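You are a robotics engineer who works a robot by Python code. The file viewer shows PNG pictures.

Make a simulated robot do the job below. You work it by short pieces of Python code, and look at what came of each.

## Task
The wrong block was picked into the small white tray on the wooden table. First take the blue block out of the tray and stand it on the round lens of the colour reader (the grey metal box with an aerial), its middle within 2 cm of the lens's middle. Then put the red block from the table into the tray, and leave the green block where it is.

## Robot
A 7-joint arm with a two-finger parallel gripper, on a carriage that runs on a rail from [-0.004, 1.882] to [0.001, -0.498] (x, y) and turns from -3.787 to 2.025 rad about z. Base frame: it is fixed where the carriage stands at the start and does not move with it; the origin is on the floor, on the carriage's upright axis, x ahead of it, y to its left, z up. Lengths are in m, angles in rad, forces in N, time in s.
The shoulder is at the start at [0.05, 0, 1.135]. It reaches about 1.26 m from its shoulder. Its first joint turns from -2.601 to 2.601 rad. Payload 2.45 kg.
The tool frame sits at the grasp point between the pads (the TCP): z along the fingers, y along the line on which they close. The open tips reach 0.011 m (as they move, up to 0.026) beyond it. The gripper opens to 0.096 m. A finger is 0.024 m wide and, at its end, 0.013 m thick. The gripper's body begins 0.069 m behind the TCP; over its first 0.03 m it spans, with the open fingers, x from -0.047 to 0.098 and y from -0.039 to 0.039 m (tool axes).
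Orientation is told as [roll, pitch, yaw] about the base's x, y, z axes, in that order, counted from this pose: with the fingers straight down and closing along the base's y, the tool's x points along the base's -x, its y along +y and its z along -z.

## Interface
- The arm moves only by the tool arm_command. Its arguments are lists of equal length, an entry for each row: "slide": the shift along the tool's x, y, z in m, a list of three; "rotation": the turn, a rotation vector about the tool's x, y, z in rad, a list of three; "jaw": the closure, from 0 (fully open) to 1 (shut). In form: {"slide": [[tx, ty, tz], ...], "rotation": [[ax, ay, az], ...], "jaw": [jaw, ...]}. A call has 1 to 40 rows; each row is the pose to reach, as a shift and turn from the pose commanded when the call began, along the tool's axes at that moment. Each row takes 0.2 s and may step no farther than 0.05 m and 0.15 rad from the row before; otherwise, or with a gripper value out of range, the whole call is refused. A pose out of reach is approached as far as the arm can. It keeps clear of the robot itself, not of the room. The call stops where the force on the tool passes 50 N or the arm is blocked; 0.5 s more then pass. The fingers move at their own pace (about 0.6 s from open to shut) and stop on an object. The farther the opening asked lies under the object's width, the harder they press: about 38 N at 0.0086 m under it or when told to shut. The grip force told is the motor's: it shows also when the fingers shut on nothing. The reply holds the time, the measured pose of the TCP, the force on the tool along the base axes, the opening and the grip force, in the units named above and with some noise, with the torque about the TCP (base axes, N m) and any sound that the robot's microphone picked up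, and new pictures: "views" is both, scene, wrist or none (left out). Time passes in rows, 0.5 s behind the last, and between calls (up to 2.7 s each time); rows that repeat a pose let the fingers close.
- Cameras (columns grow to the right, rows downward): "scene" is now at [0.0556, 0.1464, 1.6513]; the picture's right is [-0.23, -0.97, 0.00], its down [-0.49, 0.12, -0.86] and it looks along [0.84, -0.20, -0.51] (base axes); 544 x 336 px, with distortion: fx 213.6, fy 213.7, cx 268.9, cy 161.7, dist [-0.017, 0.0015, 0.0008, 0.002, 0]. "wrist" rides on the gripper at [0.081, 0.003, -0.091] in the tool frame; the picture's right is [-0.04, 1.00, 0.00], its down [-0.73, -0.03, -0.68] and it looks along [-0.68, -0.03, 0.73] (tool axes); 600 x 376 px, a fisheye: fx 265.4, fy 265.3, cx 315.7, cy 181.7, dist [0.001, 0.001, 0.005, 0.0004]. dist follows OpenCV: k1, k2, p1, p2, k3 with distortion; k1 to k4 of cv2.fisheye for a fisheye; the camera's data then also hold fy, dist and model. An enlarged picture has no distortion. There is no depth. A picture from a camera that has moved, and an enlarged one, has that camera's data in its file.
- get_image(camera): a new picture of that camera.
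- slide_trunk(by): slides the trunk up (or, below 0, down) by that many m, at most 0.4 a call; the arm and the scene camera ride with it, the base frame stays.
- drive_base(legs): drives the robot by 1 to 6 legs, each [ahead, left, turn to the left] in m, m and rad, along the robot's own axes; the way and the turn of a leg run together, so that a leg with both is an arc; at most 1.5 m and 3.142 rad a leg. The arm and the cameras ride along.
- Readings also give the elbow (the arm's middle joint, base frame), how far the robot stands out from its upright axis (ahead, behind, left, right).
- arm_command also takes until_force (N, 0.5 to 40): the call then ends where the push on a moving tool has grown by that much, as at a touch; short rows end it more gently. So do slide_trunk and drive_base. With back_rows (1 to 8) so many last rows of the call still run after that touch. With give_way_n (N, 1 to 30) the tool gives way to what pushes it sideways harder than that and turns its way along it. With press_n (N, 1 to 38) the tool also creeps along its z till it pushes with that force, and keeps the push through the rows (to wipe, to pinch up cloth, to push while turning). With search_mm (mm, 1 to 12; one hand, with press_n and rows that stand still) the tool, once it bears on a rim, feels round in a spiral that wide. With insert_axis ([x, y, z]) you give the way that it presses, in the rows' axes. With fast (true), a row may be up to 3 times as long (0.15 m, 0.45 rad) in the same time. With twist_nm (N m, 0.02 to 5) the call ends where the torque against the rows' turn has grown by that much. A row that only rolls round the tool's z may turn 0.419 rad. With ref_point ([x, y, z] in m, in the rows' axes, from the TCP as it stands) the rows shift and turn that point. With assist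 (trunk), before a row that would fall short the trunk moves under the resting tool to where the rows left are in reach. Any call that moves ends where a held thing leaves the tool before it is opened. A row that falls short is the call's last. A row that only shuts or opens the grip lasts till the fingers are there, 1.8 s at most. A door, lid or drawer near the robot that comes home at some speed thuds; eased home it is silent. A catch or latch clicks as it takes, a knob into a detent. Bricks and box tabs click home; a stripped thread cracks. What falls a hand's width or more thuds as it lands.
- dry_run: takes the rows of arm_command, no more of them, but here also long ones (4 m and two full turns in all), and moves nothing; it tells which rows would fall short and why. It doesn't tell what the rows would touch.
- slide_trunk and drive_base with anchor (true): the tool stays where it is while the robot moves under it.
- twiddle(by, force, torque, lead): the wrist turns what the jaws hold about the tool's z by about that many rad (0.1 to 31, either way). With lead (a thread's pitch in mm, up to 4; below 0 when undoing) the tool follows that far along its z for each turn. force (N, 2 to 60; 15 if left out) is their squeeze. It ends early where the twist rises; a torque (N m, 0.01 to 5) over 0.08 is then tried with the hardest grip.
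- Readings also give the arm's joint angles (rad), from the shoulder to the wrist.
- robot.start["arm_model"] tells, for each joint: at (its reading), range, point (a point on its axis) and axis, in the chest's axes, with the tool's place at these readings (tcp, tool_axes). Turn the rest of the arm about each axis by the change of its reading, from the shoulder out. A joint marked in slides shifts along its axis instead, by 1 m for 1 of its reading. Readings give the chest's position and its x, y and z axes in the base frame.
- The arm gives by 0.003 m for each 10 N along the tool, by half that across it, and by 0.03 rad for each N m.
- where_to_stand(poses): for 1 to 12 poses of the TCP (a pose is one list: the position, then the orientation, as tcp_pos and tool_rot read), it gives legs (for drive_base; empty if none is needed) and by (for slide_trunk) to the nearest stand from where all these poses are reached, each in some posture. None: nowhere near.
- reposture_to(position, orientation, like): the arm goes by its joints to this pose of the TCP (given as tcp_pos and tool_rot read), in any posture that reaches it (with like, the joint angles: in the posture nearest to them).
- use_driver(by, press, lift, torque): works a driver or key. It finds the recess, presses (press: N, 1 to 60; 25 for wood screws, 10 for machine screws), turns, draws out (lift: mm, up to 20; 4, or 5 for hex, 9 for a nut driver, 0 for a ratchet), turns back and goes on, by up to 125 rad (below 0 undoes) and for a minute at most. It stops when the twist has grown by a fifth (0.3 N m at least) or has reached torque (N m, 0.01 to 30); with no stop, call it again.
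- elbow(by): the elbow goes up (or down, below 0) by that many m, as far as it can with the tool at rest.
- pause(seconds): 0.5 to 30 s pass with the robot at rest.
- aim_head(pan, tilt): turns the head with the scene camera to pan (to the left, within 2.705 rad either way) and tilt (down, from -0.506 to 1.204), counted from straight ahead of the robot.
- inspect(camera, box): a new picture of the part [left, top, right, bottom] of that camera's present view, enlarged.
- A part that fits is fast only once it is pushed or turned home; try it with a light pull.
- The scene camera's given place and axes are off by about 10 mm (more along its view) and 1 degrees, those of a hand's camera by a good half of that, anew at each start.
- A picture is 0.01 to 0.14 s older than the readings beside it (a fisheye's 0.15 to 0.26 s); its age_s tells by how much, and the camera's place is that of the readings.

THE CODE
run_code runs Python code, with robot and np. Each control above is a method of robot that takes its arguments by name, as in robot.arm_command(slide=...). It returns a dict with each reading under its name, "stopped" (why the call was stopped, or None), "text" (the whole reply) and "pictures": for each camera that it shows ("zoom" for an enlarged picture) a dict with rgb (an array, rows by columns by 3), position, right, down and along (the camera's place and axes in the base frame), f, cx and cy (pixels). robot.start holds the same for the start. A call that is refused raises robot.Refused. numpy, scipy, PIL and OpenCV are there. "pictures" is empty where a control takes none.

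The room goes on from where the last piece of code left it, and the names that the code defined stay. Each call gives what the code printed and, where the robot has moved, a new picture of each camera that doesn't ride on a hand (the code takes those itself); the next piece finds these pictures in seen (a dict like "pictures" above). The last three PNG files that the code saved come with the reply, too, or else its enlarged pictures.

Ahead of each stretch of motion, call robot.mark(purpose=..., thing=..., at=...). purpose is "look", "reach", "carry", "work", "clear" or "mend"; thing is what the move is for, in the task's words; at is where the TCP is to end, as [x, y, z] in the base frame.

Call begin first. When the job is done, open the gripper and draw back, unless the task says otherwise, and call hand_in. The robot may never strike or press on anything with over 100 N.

Request:
begin()

```text
The code runs in /workdir/runs/start0.
t: 0.0
tcp_pos: [0.2768, -0.524, 1.0086]
tool_rot: [0.001, -0.001, 0.001]
ft_force: [0.5, -1.1, 0.5]
torque: [-0.02, 0.03, 0.0]
opening: 0.096
grasp_force: 0.0
joint angles: [1.161, 1.726, 0.042, 0.075, 0.0, -1.726, -1.161]
elbow: [0.2387, -0.4336, 1.2051]
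trunk travel left (down, up): [-0.64, 0.07]
robot x, y, heading: [-0.0019, -0.0007, -0.0]
stands out: [0.326, 0.267, 2.092, 0.708]
chest position: [0.0006, -0.0009, 1.134]
chest axes: [[1.0, 0.0, 0.0], [0.0, 1.0, 0.0], [0.0, 0.0, 1.0]]
head pan, tilt: [-0.23, 0.529]
at 0 s; pictures: scene
```

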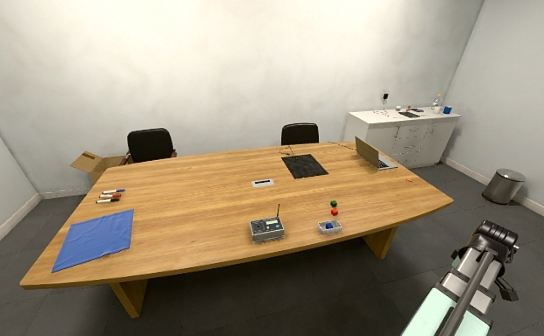

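```python
from PIL import Image
print({k:v for k,v in robot.start.items() if k not in('pictures','text')})
def save(p,name):
    Image.fromarray(np.asarray(p['rgb']).astype(np.uint8)).save(name)
def info(p): print({k:v for k,v in p.items() if k!='rgb'}, np.asarray(p['rgb']).shape)
r=robot.inspect(camera='scene',box=[235,185,355,255]); z0=r['pictures']['zoom']; info(z0); save(z0,'z0.png')
r=robot.inspect(camera='scene',box=[305,195,360,240]); z1=r['pictures']['zoom']; info(z1); save(z1,'z1.png')
r=robot.inspect(camera='scene',box=[240,200,295,248]); z2=r['pictures']['zoom']; info(z2); save(z2,'z2.png')
```

```text
{'stopped': None, 't': 0.0, 'tcp_pos': [0.2768, -0.524, 1.0086], 'tool_rot': [0.001, -0.001, 0.001], 'ft_force': [0.5, -1.1, 0.5], 'torque': [-0.02, 0.03, 0.0], 'opening': 0.096, 'grasp_force': 0.0, 'joint angles': [1.161, 1.726, 0.042, 0.075, 0.0, -1.726, -1.161], 'elbow': [0.2387, -0.4336, 1.2051], 'trunk travel left (down, up)': [-0.64, 0.07], 'robot x, y, heading': [-0.0019, -0.0007, -0.0], 'stands out': [0.326, 0.267, 2.092, 0.708], 'chest position': [0.0006, -0.0009, 1.134], 'chest axes': [[1.0, 0.0, 0.0], [0.0, 1.0, 0.0], [0.0, 0.0, 1.0]], 'head pan, tilt': [-0.23, 0.529], 'arm_model': {'at': [1.16029, 1.72631, 0.04276, 0.07505, 0.0, -1.72631, -1.16029], 'range': [[-2.56563, 2.56563], [0.66323, 2.40855], [0.0, 0.29671], [0.0, 0.29671], [-2.86234, 2.86234], [-2.00713, 2.00713], [-3.00197, 3.00197]], 'point': [[0.05, 0.0, -0.13], [0.05, 0.0, 0.0], [0.2009, -0.3467, 0.0593], [0.2384, -0.4328, 0.074], [0.2384, -0.4328, 0.074], [0.2778, -0.5234, 0.0895], [0.2778, -0.5234, 0.0245]], 'axis': [[0.0, 0.0, -1.0], [-0.9169, -0.3991, 0.0], [0.3943, -0.9059, 0.1548], [0.3943, -0.9059, 0.1548], [0.3943, -0.9059, 0.1548], [-0.9169, -0.3991, 0.0001], [-0.0001, 0.0, -1.0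]], 'slides': [False, False, True, True, False, False, False], 'tcp': [0.2778, -0.5234, -0.1271], 'tool_axes': [[-1.0, 0.0001, 0.0001], [0.0001, 1.0, 0.0], [-0.0001, 0.0, -1.0]]}}
{'position': array([0.0556, 0.1464, 1.6513]), 'right': array([-0.2288, -0.9735,  0.    ]), 'down': array([-0.4918,  0.1156, -0.863 ]), 'along': array([ 0.8401, -0.1974, -0.5052]), 'f': 966.1, 'cx': 154.1, 'cy': -97.9, 'age_s': 0.032} (333, 544, 3)
{'position': array([0.0556, 0.1464, 1.6513]), 'right': array([-0.2288, -0.9735,  0.    ]), 'down': array([-0.4918,  0.1156, -0.863 ]), 'along': array([ 0.8401, -0.1974, -0.5052]), 'f': 1575.7, 'cx': -197.5, 'cy': -245.7, 'age_s': 0.032} (333, 544, 3)
{'position': array([0.0556, 0.1464, 1.6513]), 'right': array([-0.2288, -0.9735,  0.    ]), 'down': array([-0.4918,  0.1156, -0.863 ]), 'along': array([ 0.8401, -0.1974, -0.5052]), 'f': 1475.4, 'cx': 282.2, 'cy': -264.5, 'age_s': 0.032} (333, 544, 3)
at 0 s; pictures: z0.png, z1.png, z2.png
```

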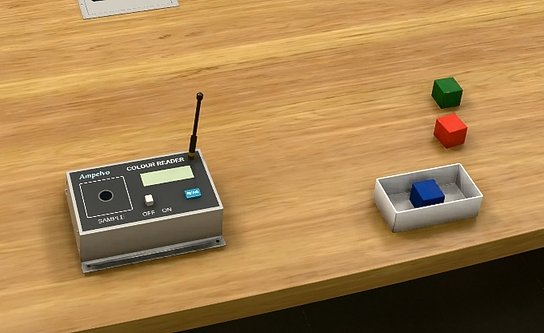

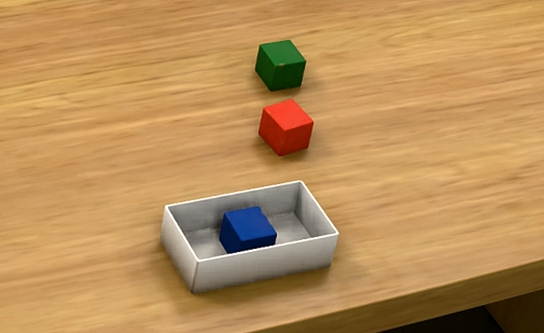

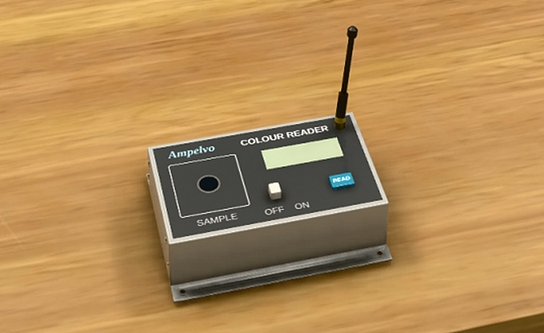

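```python
r=robot.get_image(camera='wrist'); w0=r['pictures']['wrist']; info(w0)
Image.fromarray(w0['rgb']).resize((1200,752),Image.LANCZOS).save('w0.png')
r=robot.get_image(camera='scene'); s0=r['pictures']['scene']; info(s0)
Image.fromarray(s0['rgb']).resize((1632,1008),Image.LANCZOS).save('s0.png')
```

```text
{'position': array([ 0.1976, -0.5183,  1.0983]), 'right': array([0.0393, 0.9992, 0.0011]), 'down': array([ 0.7329, -0.0295,  0.6796]), 'along': array([ 0.6792, -0.0259, -0.7335]), 'f': 265.4, 'cx': 315.7, 'cy': 181.7, 'fy': 265.3, 'dist': array([0.001 , 0.001 , 0.005 , 0.0004]), 'model': 'fisheye', 'age_s': 0.173} (376, 600, 3)
{'position': array([0.0556, 0.1464, 1.6513]), 'right': array([-0.2288, -0.9735,  0.    ]), 'down': array([-0.4918,  0.1156, -0.863 ]), 'along': array([ 0.8401, -0.1974, -0.5052]), 'f': 213.6, 'cx': 268.9, 'cy': 161.7, 'fy': 213.7, 'dist': array([-0.017 ,  0.0015,  0.0008,  0.002 ,  0.    ]), 'model': 'radial', 'age_s': 0.032} (336, 544, 3)
at 0 s; pictures: w0.png, s0.png
```

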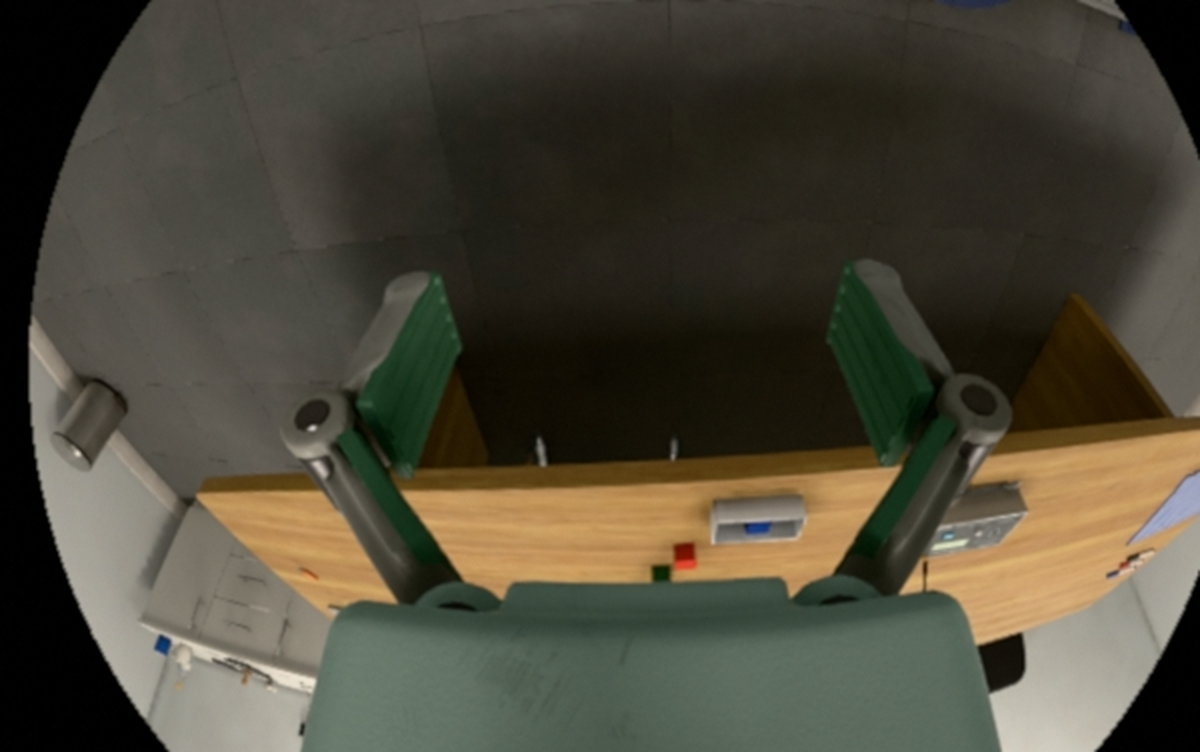

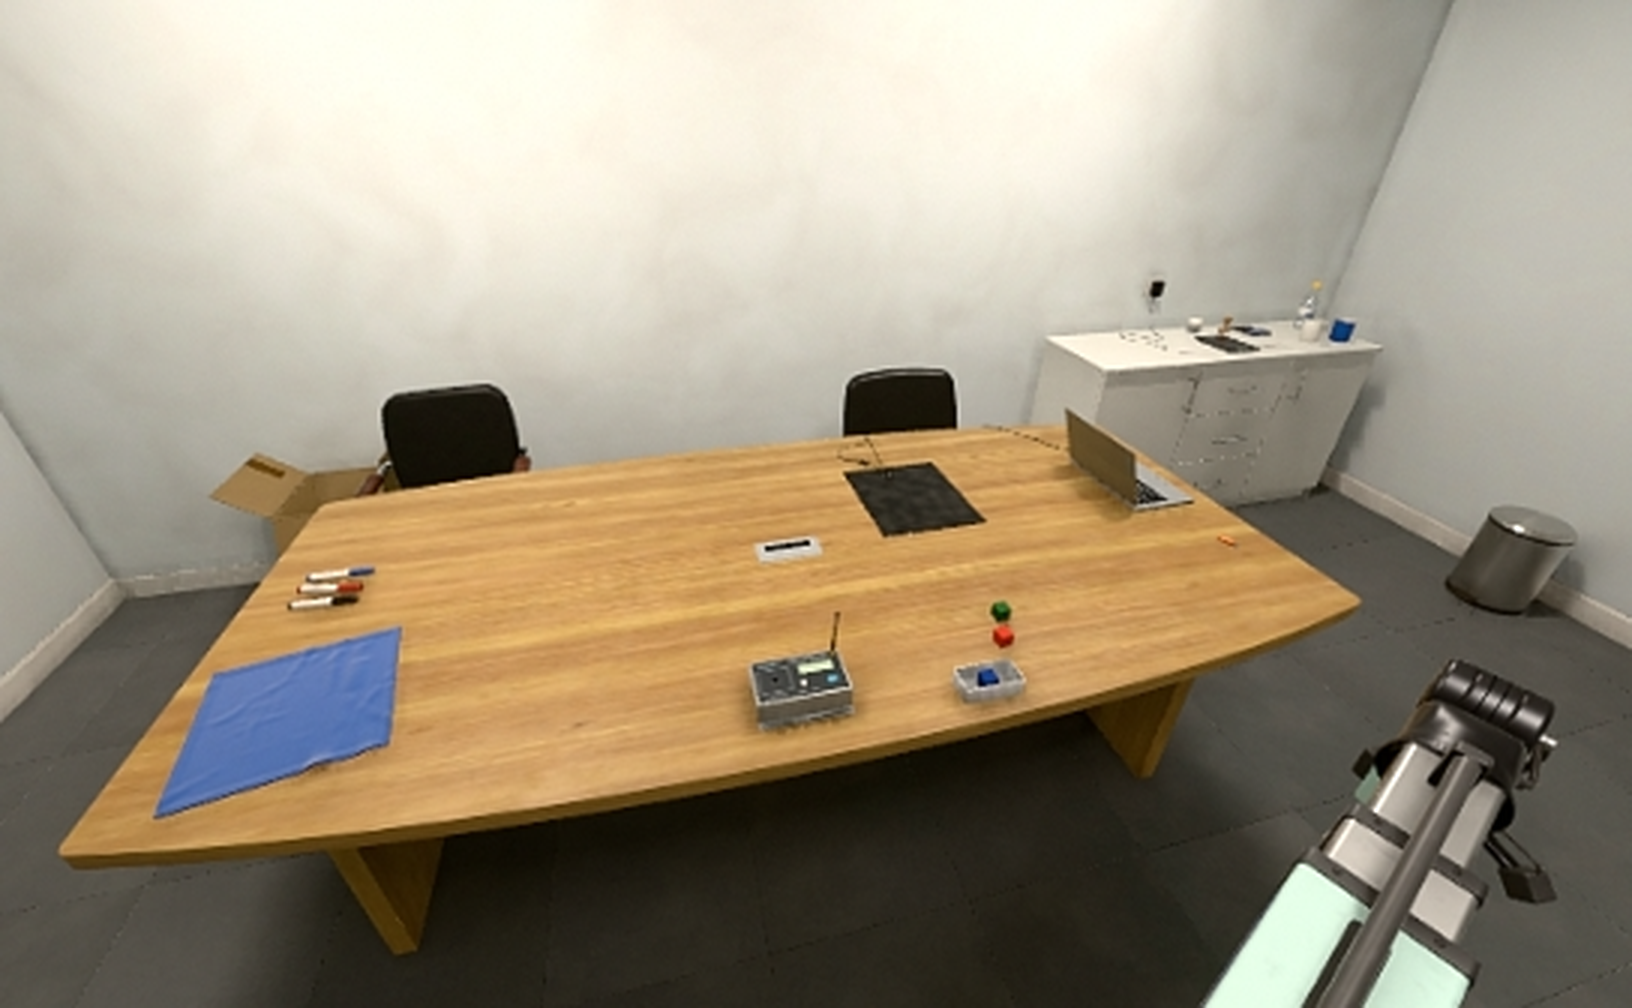

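```python
r=robot.inspect(camera='wrist',box=[315,235,415,298]); wz1=r['pictures']['zoom']; info(wz1)
def big(p,name,s=2):
    im=Image.fromarray(np.asarray(p['rgb']).astype(np.uint8)); im.resize((im.width*s,im.height*s),Image.LANCZOS).save(name)
big(wz1,'wz1.png')
r=robot.inspect(camera='wrist',box=[440,230,540,298]); wz2=r['pictures']['zoom']; info(wz2); big(wz2,'wz2.png')
big(z1,'z1b.png')
```

```text
{'position': array([ 0.1976, -0.5183,  1.0983]), 'right': array([0.0393, 0.9992, 0.0011]), 'down': array([ 0.7329, -0.0295,  0.6796]), 'along': array([ 0.6792, -0.0259, -0.7335]), 'f': 1413.2, 'cx': 4.0, 'cy': -193.3, 'age_s': 0.173} (600, 600, 3)
{'position': array([ 0.1976, -0.5183,  1.0983]), 'right': array([0.0393, 0.9992, 0.0011]), 'down': array([ 0.7329, -0.0295,  0.6796]), 'along': array([ 0.6792, -0.0259, -0.7335]), 'f': 832.6, 'cx': -426.4, 'cy': -49.2, 'age_s': 0.173} (600, 600, 3)
at 0 s; pictures: wz1.png, wz2.png, z1b.png
```

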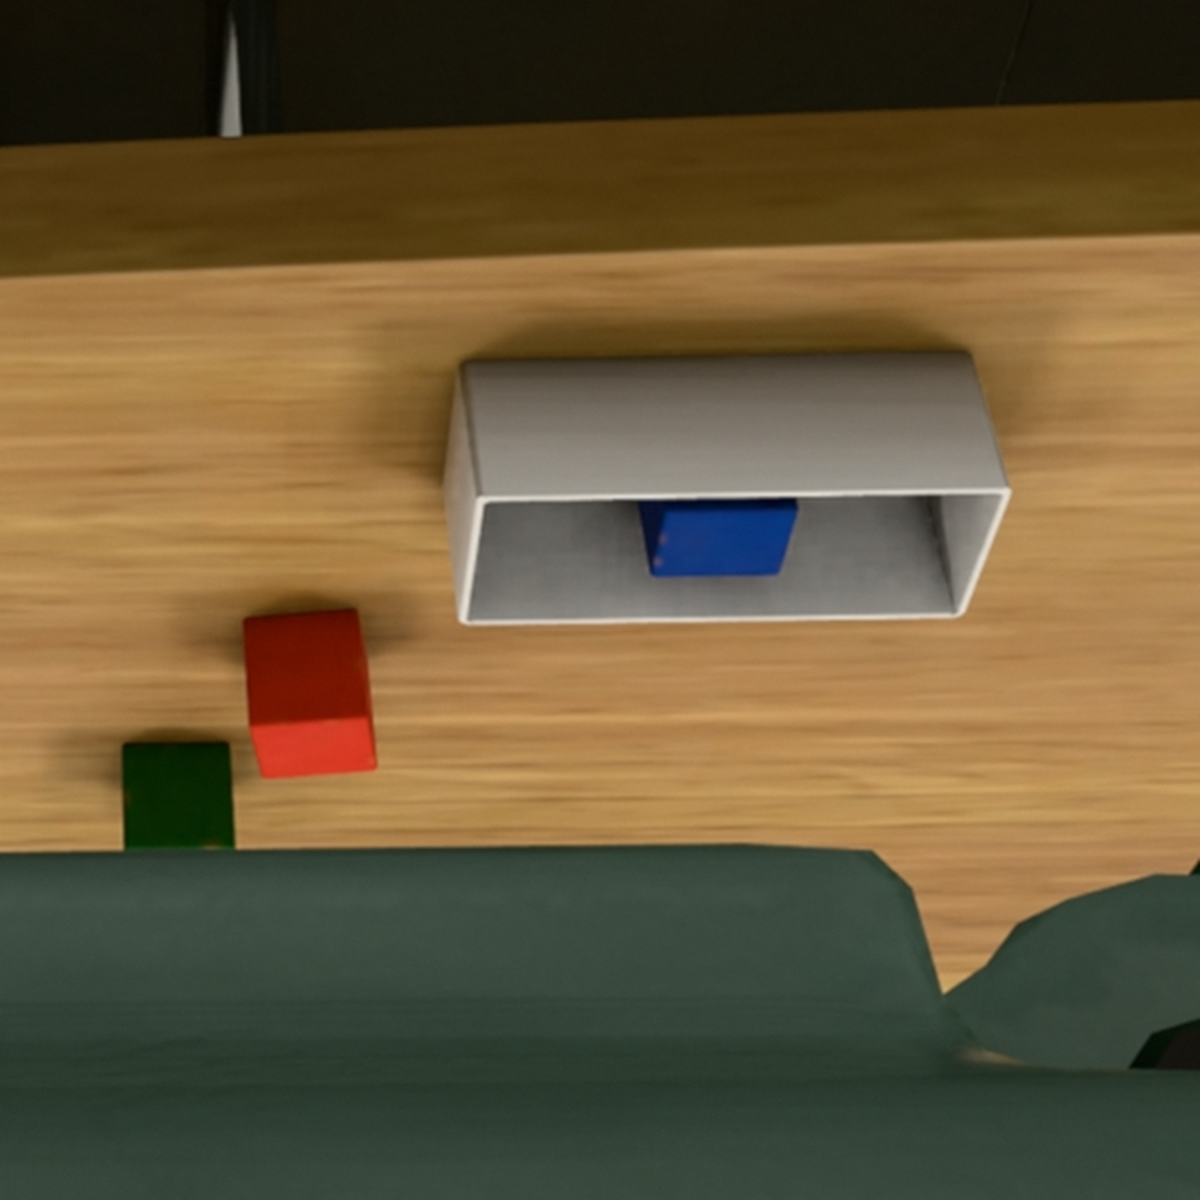

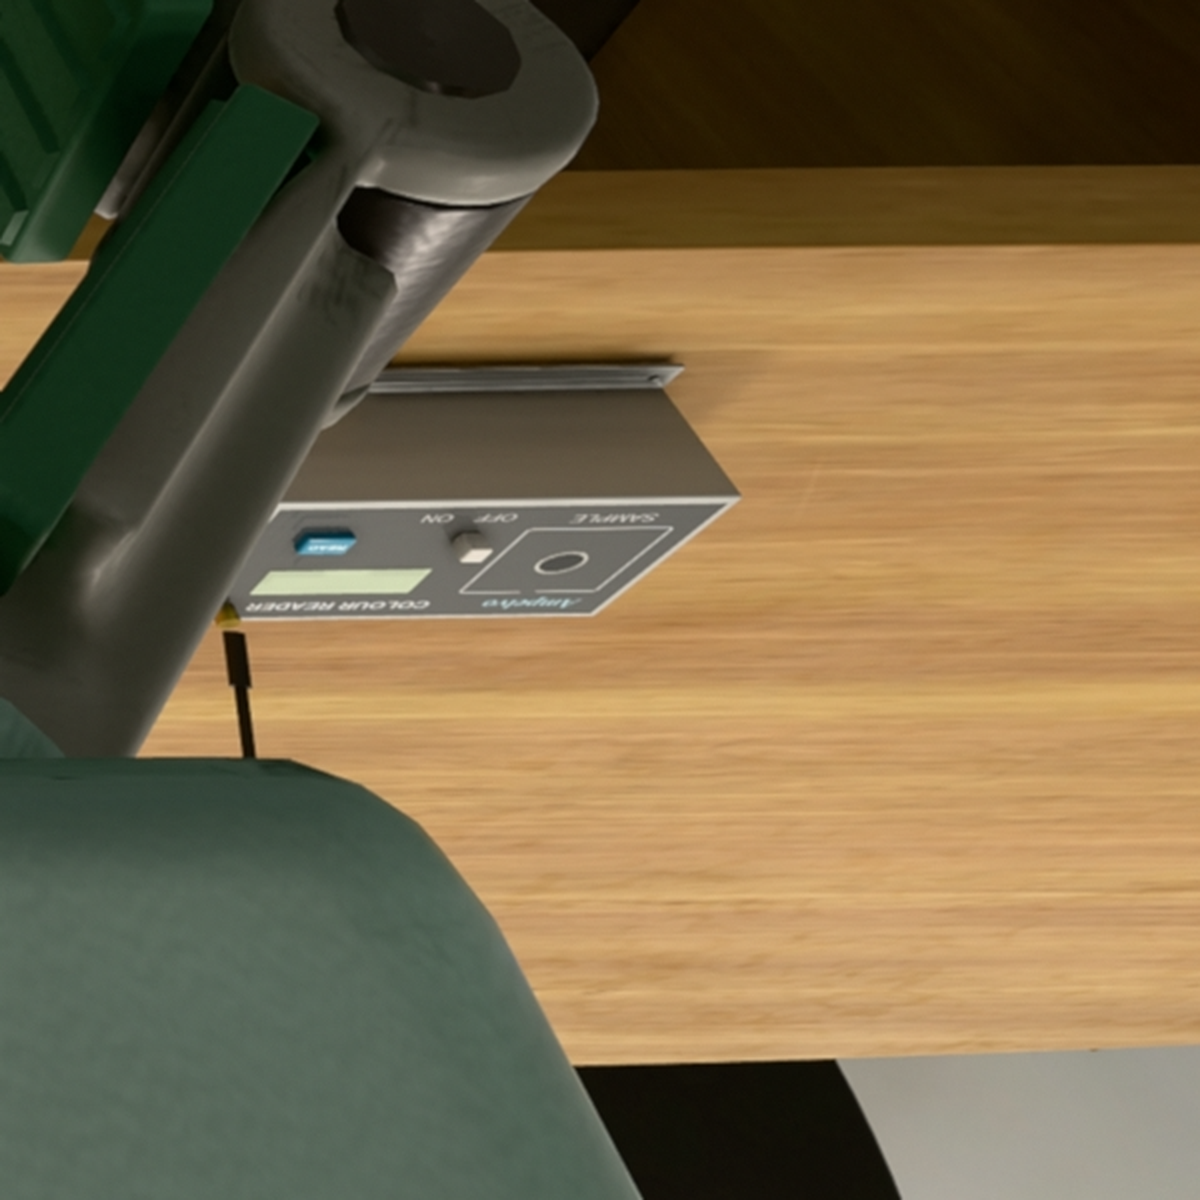

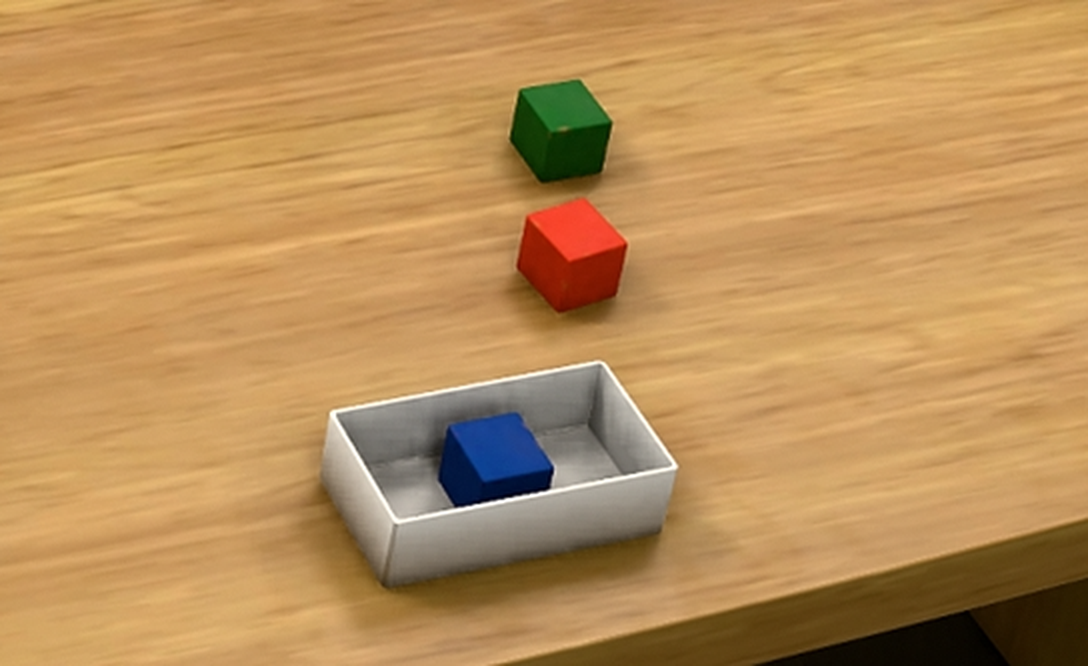

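```python
def ray(p,u,v):
    d=np.array(p['along'])+np.array(p['right'])*(u-p['cx'])/p['f']+np.array(p['down'])*(v-p['cy'])/p['f']
    return np.array(p['position'],float),d/np.linalg.norm(d)
def tri(*rs):
    A=np.zeros((3,3));b=np.zeros(3)
    for o,d in rs:
        M=np.eye(3)-np.outer(d,d);A+=M;b+=M@o
    X=np.linalg.solve(A,b)
    return X,[np.linalg.norm(np.cross(X-o,d)) for o,d in rs]
def onz(r,z):
    o,d=r; return o+d*(z-o[2])/d[2]
def h(u,v,s=2): return ((u+.5)/s-.5,(v+.5)/s-.5)
np.set_printoptions(precision=4,suppress=True)
C={'tNR':((478,496),(677,467)),'tNL':((1010,489),(396,522)),'tFL':((962,616),(331,412)),'tFR':((462,625),(602,361)),
'tbNR':((462,362),(660,531)),'tbNL':((970,351),(386,586)),
'rNR':((251,724),(627,243)),'rNL':((371,715),(569,261)),'rFL':((376,768),(526,216)),'rFR':((263,777),(583,198)),'rbNR':((244,618),(617,294)),'rbNL':((357,608),(560,312)),
'bFR':((652,575),(517,412)),'bFL':((779,574),(449,425)),'bNL':((797,505),(483,481)),'gbNR':((123,744),(601,172)),'gbNL':((229,742),(542,182))}
for k,(a,b) in C.items():
    X,e=tri(ray(wz1,*h(*a)),ray(z1,*h(*b))); print(k,X,np.round(e,4))
C2={'lens':((561,562),(208.5,184)),'NL':((740,495),(168,242)),'FL':((594,615),(148.5,148)),'sw':((478,554),(275,187)),'read':((325,548),(341.5,179))}
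for k,(a,b) in C2.items():
    X,e=tri(ray(wz2,*h(*a)),ray(z2,*b)); print(k,X,np.round(e,4))
```

```text
tNR [ 0.7726 -0.4316  0.7632] [0.0075 0.0075]
tNL [ 0.7685 -0.3159  0.7673] [0.0066 0.0066]
tFL [ 0.8229 -0.3159  0.7679] [0.0074 0.0074]
tFR [ 0.8267 -0.4311  0.7648] [0.0085 0.0085]
tbNR [ 0.7733 -0.4313  0.7285] [0.0073 0.0073]
tbNL [ 0.7687 -0.3164  0.7328] [0.006 0.006]
rNR [ 0.89   -0.4787  0.7571] [0.009 0.009]
rNL [ 0.8842 -0.4491  0.7587] [0.0085 0.0085]
rFL [ 0.9131 -0.4459  0.7581] [0.0093 0.0093]
rFR [ 0.9183 -0.4747  0.7573] [0.0096 0.0096]
rbNR [ 0.8901 -0.4789  0.7287] [0.0087 0.0087]
rbNL [ 0.885  -0.4501  0.7297] [0.0082 0.0082]
bFR [ 0.8125 -0.388   0.7615] [0.0077 0.0077]
bFL [ 0.8112 -0.3591  0.7627] [0.0075 0.0075]
bNL [ 0.7839 -0.359   0.7613] [0.0068 0.0068]
gbNR [ 0.9593 -0.5105  0.7282] [0.0099 0.0099]
gbNL [ 0.958  -0.4814  0.7292] [0.0094 0.0094]
lens [0.8509 0.0156 0.7905] [0.0065 0.0065]
NL [0.8024 0.0555 0.7899] [0.0052 0.0052]
FL [0.8986 0.0543 0.7904] [0.007 0.007]
sw [ 0.8292 -0.0314  0.7974] [0.0057 0.0057]
read [ 0.8316 -0.0846  0.7918] [0.0068 0.0068]
at 0 s; pictures: none, as the robot has not moved
```

```python
from scipy.spatial.transform import Rotation as Rot
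from scipy.interpolate import CubicSpline
R0=np.diag([-1.,1,-1])
def Rof(rpy): return Rot.from_euler('xyz',rpy).as_matrix()@R0
cmd={'p':np.array(robot.start['tcp_pos']),'R':Rof(robot.start['tool_rot']),'j':0.0}
def bez(P,n=400):
    P=[np.array(p,float) for p in P]; t=np.linspace(0,1,n)[:,None]; Q=[np.tile(p,(n,1)) for p in P]
    while len(Q)>1: Q=[(1-t)*a+t*b for a,b in zip(Q[:-1],Q[1:])]
    return Q[0]
def plan(ctrl,yaw=None,jaw=None,vmax=0.045,ramp=3,jspan=(0,1),rspan=(0,1),curve=None):
    c=bez([cmd['p']]+list(ctrl)) if curve is None else curve
    s=np.r_[0,np.cumsum(np.linalg.norm(np.diff(c,axis=0),axis=1))]; L=s[-1]
    n=1
    while True:
        w=np.array([min(1,(i+1)/(ramp+1),(n-i)/(ramp+1)) for i in range(n)])
        if w.sum()*vmax>=L: break
        n+=1
    u=np.cumsum(w)/w.sum()
    P=np.stack([np.interp(u*L,s,c[:,k]) for k in range(3)],1)
    R1=cmd['R'] if yaw is None else Rof([0,0,yaw]); rv=Rot.from_matrix(cmd['R'].T@R1).as_rotvec()
    j1=cmd['j'] if jaw is None else jaw
    f=lambda sp:np.clip((u-sp[0])/(sp[1]-sp[0]),0,1)
    rows=dict(slide=[(cmd['R'].T@(p-cmd['p'])).tolist() for p in P],rotation=[(rv*a).tolist() for a in f(rspan)],jaw=[float(cmd['j']+(j1-cmd['j'])*a) for a in f(jspan)])
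    return rows,dict(p=P[-1],R=R1,j=j1),P
def brief(r): print({k:r.get(k) for k in('stopped','t','tcp_pos','tool_rot','ft_force','torque','opening','grasp_force')})
def go(pl,**kw):
    rows,end,P=pl
    r=robot.arm_command(**rows,**kw)
    cmd.update(end)
    if r['stopped']: cmd['p']=np.array(r['tcp_pos'])
    print(r['text']); return r
tgt=[0.795,-0.374,0.865]
pl=plan([[0.62,-0.40,1.0],[0.77,-0.378,0.95],tgt],yaw=0.0,jaw=0.40)
print(len(pl[2])); d=robot.dry_run(**pl[0]); print(d['text'])
print(robot.where_to_stand(poses=[[0.80,-0.374,0.76,0,0,0],[0.85,0.015,0.82,0,0,0],[0.905,-0.465,0.76,0,0,0.15]])['text'])
```

```text
16
every row is in reach
legs: [[0.0003, -0.1508, 0.0]]
by: 0.0
at 0 s; pictures: scene
```

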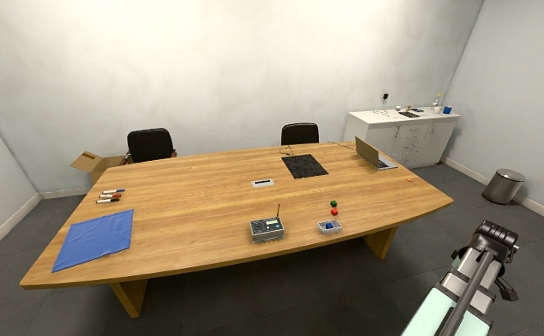

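```python
def dry(poses):
    sl=[(cmd['R'].T@(np.array(p[:3])-cmd['p'])).tolist() for p in poses]
    ro=[Rot.from_matrix(cmd['R'].T@Rof([0,0,p[3]])).as_rotvec().tolist() for p in poses]
    print(robot.dry_run(slide=sl,rotation=ro,jaw=[0.4]*len(poses))['text'])
dry([[0.795,-0.374,0.865,0],[0.80,-0.374,0.755,0],[0.8,-0.374,0.9,0],[0.85,0.015,0.9,0],[0.85,0.015,0.81,0],[0.85,0.015,0.95,0],[0.91,-0.465,0.86,0.15],[0.92,-0.475,0.75,0.15]])
for p in [[0.80,-0.374,0.76,0,0,0],[0.85,0.015,0.82,0,0,0],[0.905,-0.465,0.76,0,0,0.15]]:
    print(robot.where_to_stand(poses=[p])['text'])
```

```text
every row is in reach
legs: [[0.0002, -0.073, 0.0]]
by: 0.0
legs: []
by: 0.0
legs: [[0.0006, -0.298, 0.0]]
by: -0.1
at 0 s; pictures: scene
```

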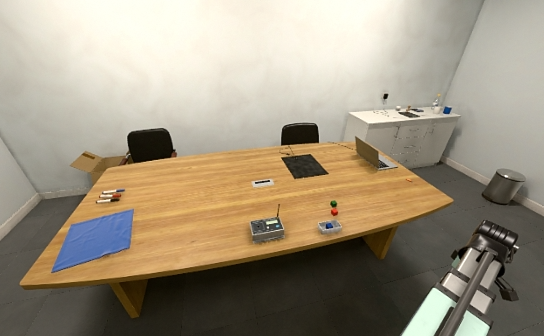

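```python
robot.mark(purpose='reach',thing='blue block',at=[0.798,-0.374,0.765])
r=go(pl,views='wrist')
w1=r['pictures']['wrist']; info(w1); big(w1,'w1.png')
```

```text
t: 3.8
tcp_pos: [0.7964, -0.3734, 0.862]
tool_rot: [0.001, -0.003, -0.001]
ft_force: [-0.5, 0.3, 0.2]
torque: [-0.02, -0.04, 0.04]
opening: 0.0587
grasp_force: 0.1
joint angles: [0.463, 1.504, 0.175, 0.202, 0.0, -1.503, -0.461]
elbow: [0.7069, -0.3277, 1.0862]
joints allow a turn about the tool's z of: [3.316, -2.443]
trunk travel left (down, up): [-0.64, 0.07]
robot x, y, heading: [-0.0019, -0.0007, -0.0]
stands out: [0.847, 0.267, 2.092, 0.708]
chest position: [0.0006, -0.0009, 1.134]
chest axes: [[1.0, 0.0, 0.0], [0.0, 1.0, 0.0], [0.0, 0.0, 1.0]]
head pan, tilt: [-0.23, 0.529]
{'position': array([ 0.7158, -0.3676,  0.9523]), 'right': array([0.0411, 0.9991, 0.0005]), 'down': array([ 0.7316, -0.0304,  0.681 ]), 'along': array([ 0.6805, -0.0276, -0.7323]), 'f': 265.4, 'cx': 315.7, 'cy': 181.7, 'fy': 265.3, 'dist': array([0.001 , 0.001 , 0.005 , 0.0004]), 'model': 'fisheye', 'age_s': 0.174} (376, 600, 3)
at 4 s; pictures: scene, w1.png
```

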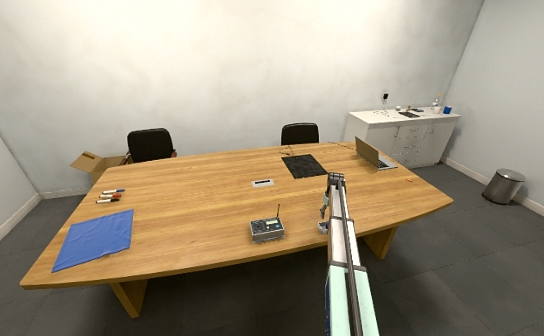

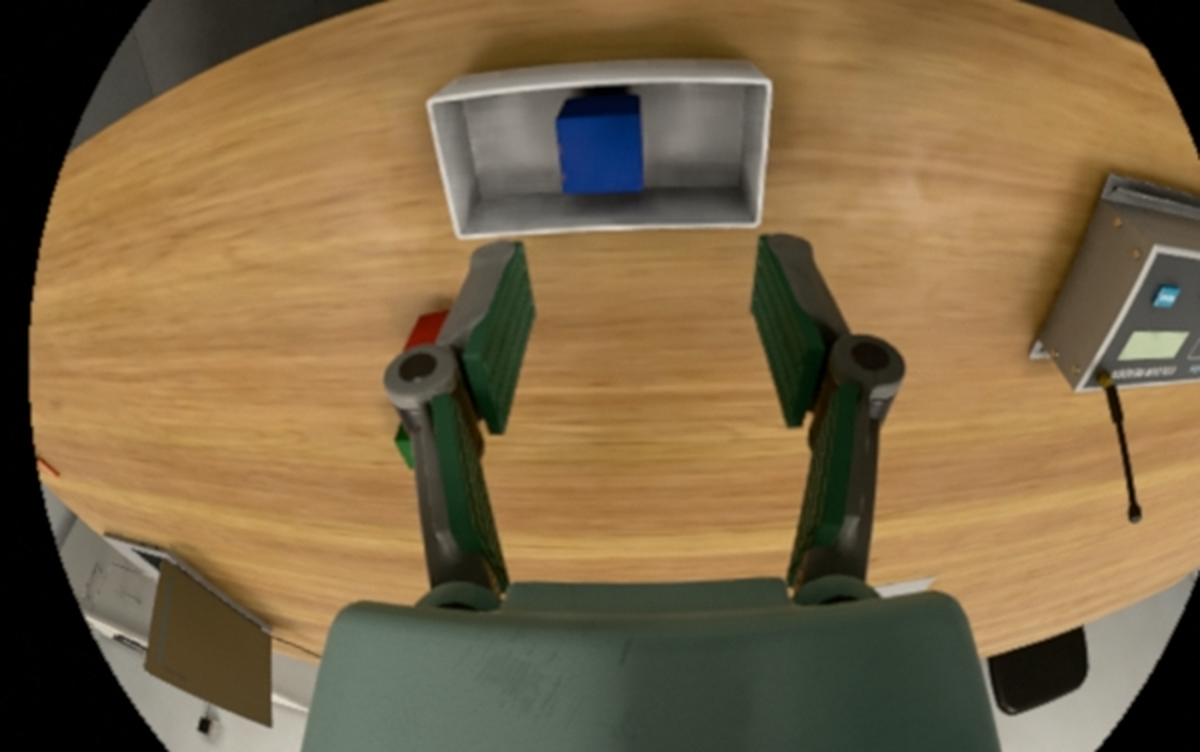

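```python
r=robot.inspect(camera='wrist',box=[205,15,405,130]); wz3=r['pictures']['zoom']; info(wz3); big(wz3,'wz3.png'); brief(r)
r=robot.inspect(camera='wrist',box=[505,80,600,270]); wz4=r['pictures']['zoom']; info(wz4); big(wz4,'wz4.png')
r=robot.inspect(camera='wrist',box=[185,100,460,240]); wz5=r['pictures']['zoom']; info(wz5); big(wz5,'wz5.png')
```

```text
{'position': array([ 0.7158, -0.3676,  0.9523]), 'right': array([0.0411, 0.9991, 0.0005]), 'down': array([ 0.7316, -0.0304,  0.681 ]), 'along': array([ 0.6805, -0.0276, -0.7323]), 'f': 648.4, 'cx': 335.9, 'cy': 616.9, 'age_s': 0.174} (600, 600, 3)
{'stopped': None, 't': None, 'tcp_pos': None, 'tool_rot': None, 'ft_force': None, 'torque': None, 'opening': None, 'grasp_force': None}
{'position': array([ 0.7158, -0.3676,  0.9523]), 'right': array([0.0411, 0.9991, 0.0005]), 'down': array([ 0.7316, -0.0304,  0.681 ]), 'along': array([ 0.6805, -0.0276, -0.7323]), 'f': 219.1, 'cx': 129.9, 'cy': 469.8, 'age_s': 0.174} (600, 600, 3)
{'position': array([ 0.7158, -0.3676,  0.9523]), 'right': array([0.0411, 0.9991, 0.0005]), 'down': array([ 0.7316, -0.0304,  0.681 ]), 'along': array([ 0.6805, -0.0276, -0.7323]), 'f': 507.2, 'cx': 281.8, 'cy': 326.8, 'age_s': 0.174} (600, 600, 3)
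at 4 s; pictures: wz3.png, wz4.png, wz5.png
```

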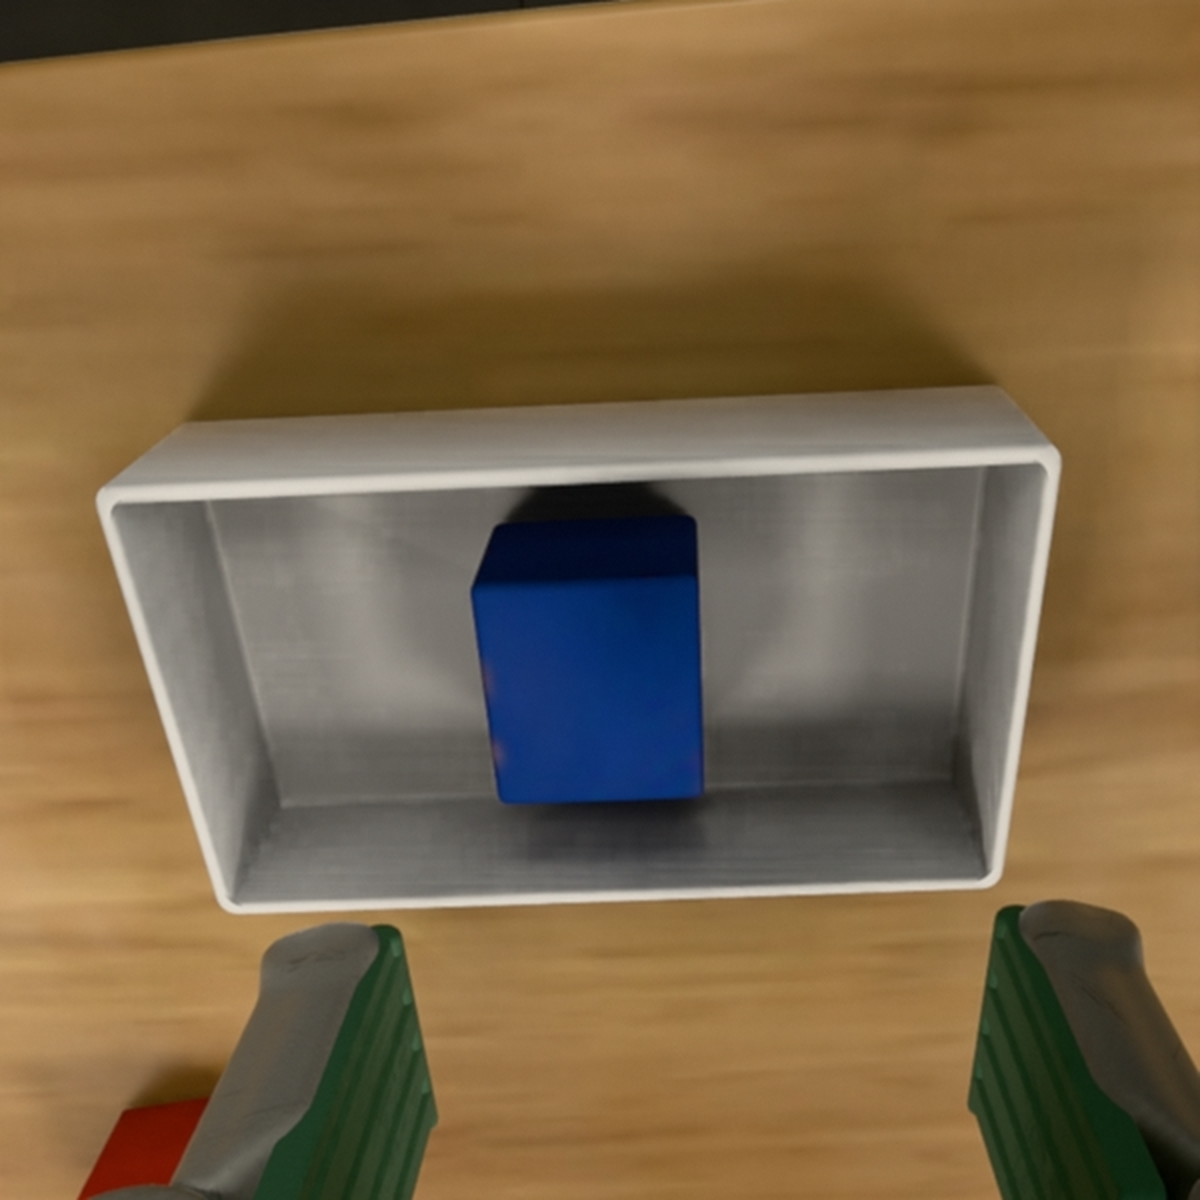

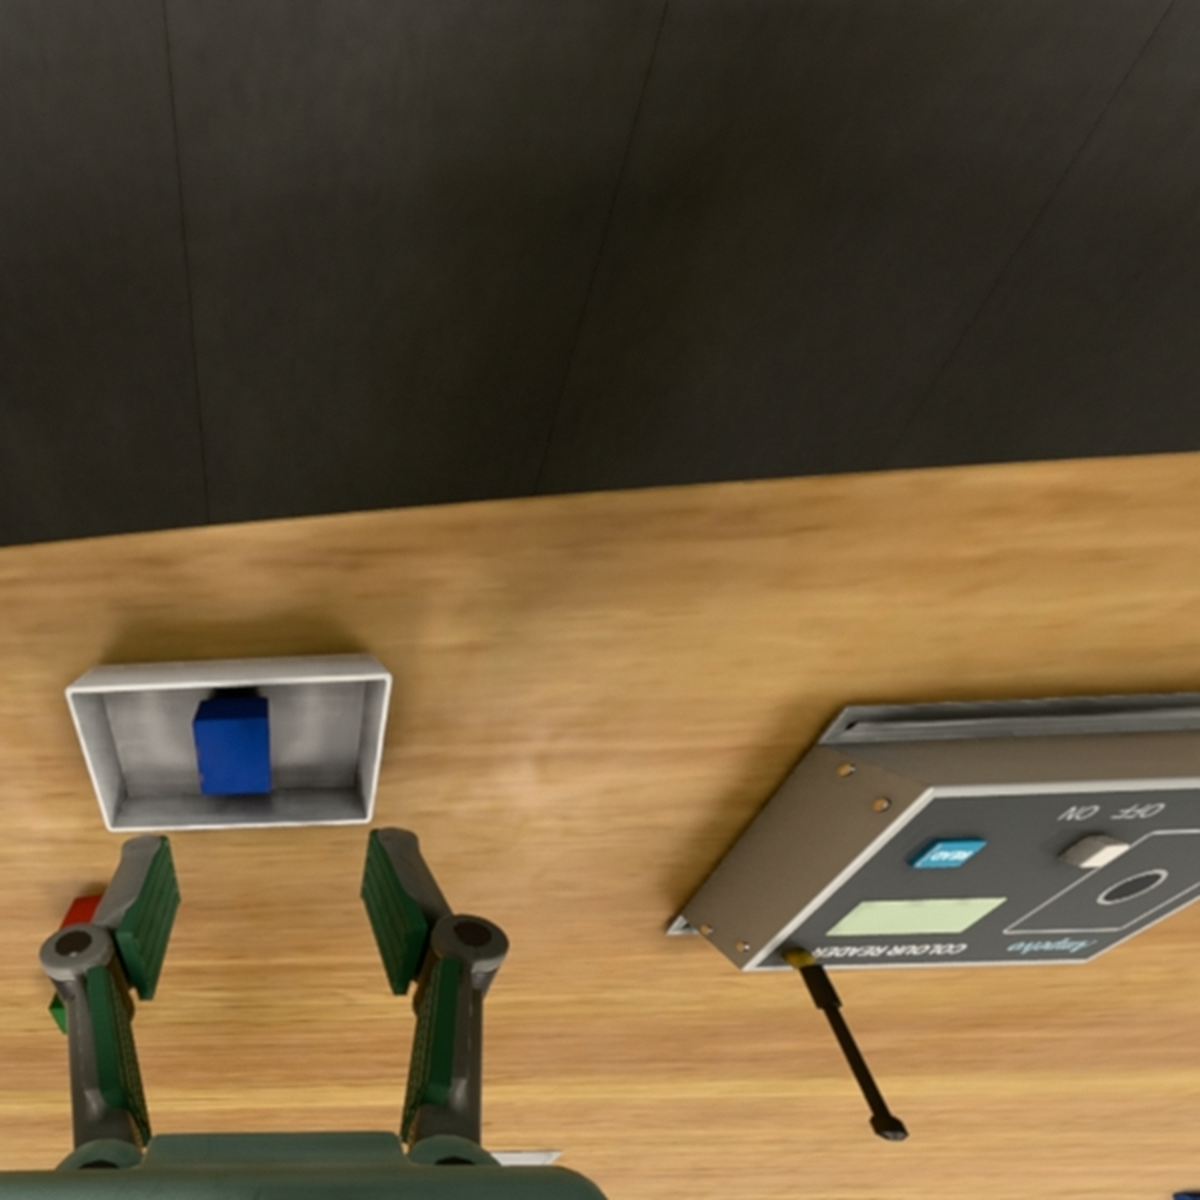

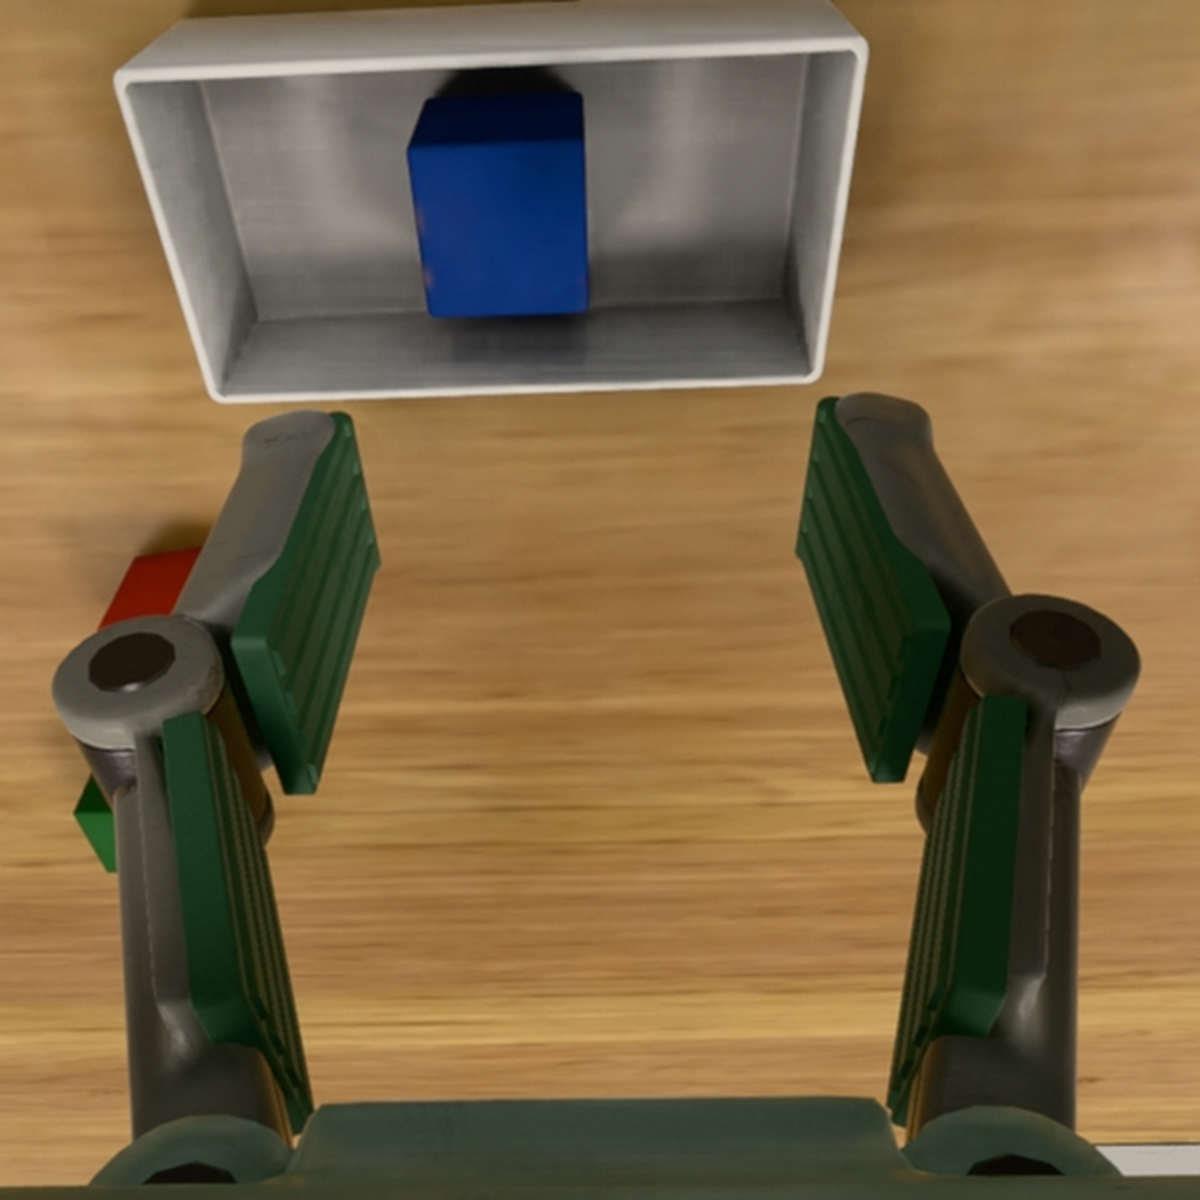

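```python
from scipy.optimize import least_squares
obs=[] # (name,pic,kind,u,v)
def add(p,kind,D,s=2):
    for k,uv in D.items(): obs.append((k,p,kind)+h(*uv,s))
add(wz1,'w',{k:v[0] for k,v in C.items()}); add(z1,'s',{k:v[1] for k,v in C.items()})
add(wz2,'w',{k:v[0] for k,v in C2.items()}); add(z2,'s',{k:v[1] for k,v in C2.items()},1)
add(z2,'s',{'NR':(388,202.5),'FR':(352,113),'ant':(352.5,31)},1)
add(wz3,'w',{'tNR':(98,489),'tNL':(1059,448),'tFL':(999,886),'tFR':(224,913),'tbNR':(186,423),'tbNL':(999,385),'bFR':(500,803),'bFL':(703,797),'bNL':(698,577)})
add(wz4,'w',{'lens':(1133,887),'FL':(1086,962),'sw':(1106,855),'read':(953,854),'NR':(931,788),'FR':(743,970),'ant':(889,1129)})
add(wz5,'w',{'rbNR':(135,557)})
fing=[(wz5,[0.7964,-0.3734,0.862],[0.001,-0.003,-0.001],0.0587,[((1,-1,0),(350,417)),((-1,-1,0),(381,562)),((1,1,0),(818,402)),((-1,1,0),(796,550)),((1,-1,1),(267,638)),((-1,-1,1),(316,792)),((1,1,1),(905,622)),((-1,1,1),(873,781))])]
def corr(p,e):
    M=np.stack([p['right'],p['down'],p['along']],1); M2=M@Rot.from_rotvec(e[3:]).as_matrix()
    q=dict(p); q.update(position=np.array(p['position'])+M@e[:3],right=M2[:,0],down=M2[:,1],along=M2[:,2]); return q
def angres(q,X,u,v):
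    o,d=ray(q,u,v); w=X-o; return np.cross(w/np.linalg.norm(w),d)
level=[['tNR','tNL','tFL','tFR'],['tbNR','tbNL','rbNR','rbNL','gbNR','gbNL'],['lens','NL','FL','NR','FR'],['rNR','rNL','rFL','rFR']]
def BA():
    names=sorted({o[0] for o in obs}); ix={n:i for i,n in enumerate(names)}
    X0=np.array([tri(*[ray(o[1],o[3],o[4]) for o in obs if o[0]==n])[0] for n in names])
    def f(x):
        E={'s':x[:6],'w':x[6:12]}; fp=x[12:16]; X=x[16:].reshape(-1,3)
        R=[x[:3]/0.010,x[3:6]/0.015,x[6:9]/0.005,x[9:12]/0.008]
        for n,p,k,u,v in obs: R.append(angres(corr(p,E[k]),X[ix[n]],u,v)/(0.0008 if k=='s' else 0.002))
        for p,tp,tr,op,L in fing:
            q=corr(p,E['w'])
            for (sx,sy,l),uv in L:
                R.append(angres(q,np.array(tp)+Rof(tr)@np.array([sx*fp[l],sy*op/2,fp[2+l]]),*h(*uv))/0.006)
        for g in level:
            z=np.array([X[ix[n],2] for n in g]); R.append((z-z.mean())/0.0007)
        return np.concatenate(R)
    s=least_squares(f,np.r_[np.zeros(12),0.011,0.012,0.02,-0.015,X0.ravel()])
    print('cost',s.cost,'scene',s.x[:6],'wrist',s.x[6:12],'fing',s.x[12:16])
    sd=np.sqrt(np.diag(np.linalg.inv(s.jac.T@s.jac)))[16:].reshape(-1,3)
    X=dict(zip(names,s.x[16:].reshape(-1,3)))
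    for n in names: print(n,X[n],sd[ix[n]])
    return {'s':s.x[:6],'w':s.x[6:12]},X
E,X=BA()
q=corr(wz3,E['w']); zt=np.mean([X[k][2] for k in('bFR','bFL','bNL')])
B=np.array([onz(ray(q,*h(*uv)),zt) for uv in[(471,588),(698,577),(703,797),(500,803)]]); print(B,B.mean(0))
```

```text
cost 9.121882386459692 scene [ 0.0044 -0.0039 -0.0089  0.0069  0.0105 -0.004 ] wrist [-0.0048  0.0038  0.0062  0.0012 -0.0016 -0.0066] fing [ 0.0112  0.0112  0.0237 -0.0179]
FL [0.8971 0.0389 0.7928] [0.0014 0.0018 0.0049]
FR [ 0.898  -0.1289  0.7926] [0.0013 0.0013 0.0049]
NL [0.8009 0.0399 0.7927] [0.0018 0.0017 0.0049]
NR [ 0.8004 -0.1293  0.7927] [0.001  0.0013 0.0049]
ant [ 0.9061 -0.1288  0.8721] [0.0013 0.0013 0.0048]
bFL [ 0.8017 -0.3723  0.7744] [0.0011 0.0005 0.005 ]
bFR [ 0.8018 -0.4009  0.7741] [0.0011 0.0006 0.005 ]
bNL [ 0.7732 -0.3722  0.7739] [0.0009 0.0005 0.0049]
gbNL [ 0.9439 -0.492   0.7446] [0.0022 0.0013 0.0049]
gbNR [ 0.9441 -0.5201  0.7445] [0.0022 0.0014 0.0049]
lens [0.849  0.0002 0.7931] [0.0012 0.0016 0.0049]
rFL [ 0.9005 -0.4571  0.7719] [0.0021 0.0012 0.005 ]
rFR [ 0.9049 -0.4852  0.7719] [0.0021 0.0013 0.005 ]
rNL [ 0.8723 -0.4607  0.772 ] [0.002  0.0012 0.005 ]
rNR [ 0.8767 -0.4892  0.7719] [0.0021 0.0012 0.005 ]
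rbNL [ 0.8719 -0.4615  0.7446] [0.0019 0.0012 0.0049]
rbNR [ 0.8761 -0.4891  0.7446] [0.0013 0.001  0.0049]
read [ 0.8269 -0.1001  0.797 ] [0.0011 0.0013 0.0049]
sw [ 0.8268 -0.0472  0.8009] [0.0011 0.0014 0.0049]
tFL [ 0.8148 -0.3298  0.7782] [0.001  0.0006 0.0048]
tFR [ 0.8153 -0.4431  0.7782] [0.001  0.0007 0.0048]
tNL [ 0.7596 -0.3302  0.7782] [0.0008 0.0006 0.0048]
tNR [ 0.7598 -0.443   0.7781] [0.0008 0.0007 0.0048]
tbNL [ 0.7591 -0.3311  0.7447] [0.0008 0.0007 0.0049]
tbNR [ 0.7595 -0.442   0.7447] [0.0008 0.0008 0.0049]
[[ 0.7733 -0.401   0.7741]
 [ 0.7731 -0.3722  0.7741]
 [ 0.8019 -0.3722  0.7741]
 [ 0.8018 -0.401   0.7741]] [ 0.7875 -0.3866  0.7741]
at 4 s; pictures: none, as the robot has not moved
```

```python
cmd['p']=np.array([0.7964,-0.3737,0.8625])
g1=[0.7875,-0.3866,0.778]
robot.mark(purpose='reach',thing='blue block',at=g1)
r=go(plan([[0.7875,-0.3866,0.845],[0.7875,-0.3866,0.82],g1],vmax=0.025,ramp=2),views='wrist')
w2=r['pictures']['wrist']; big(w2,'w2.png'); r2=r
```

```text
t: 5.4
tcp_pos: [0.7853, -0.3881, 0.7794]
tool_rot: [0.001, -0.003, -0.001]
ft_force: [0.9, 0.7, 0.1]
torque: [-0.04, 0.02, -0.02]
opening: 0.0587
grasp_force: 0.0
joint angles: [0.485, 1.405, 0.178, 0.204, 0.0, -1.403, -0.483]
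elbow: [0.6983, -0.3431, 1.0123]
joints allow a turn about the tool's z of: [3.491, -2.443]
trunk travel left (down, up): [-0.64, 0.07]
robot x, y, heading: [-0.0019, -0.0007, -0.0]
stands out: [0.835, 0.267, 2.092, 0.708]
chest position: [0.0006, -0.0009, 1.134]
chest axes: [[1.0, 0.0, 0.0], [0.0, 1.0, 0.0], [0.0, 0.0, 1.0]]
head pan, tilt: [-0.23, 0.529]
at 5 s; pictures: scene, w2.png
```

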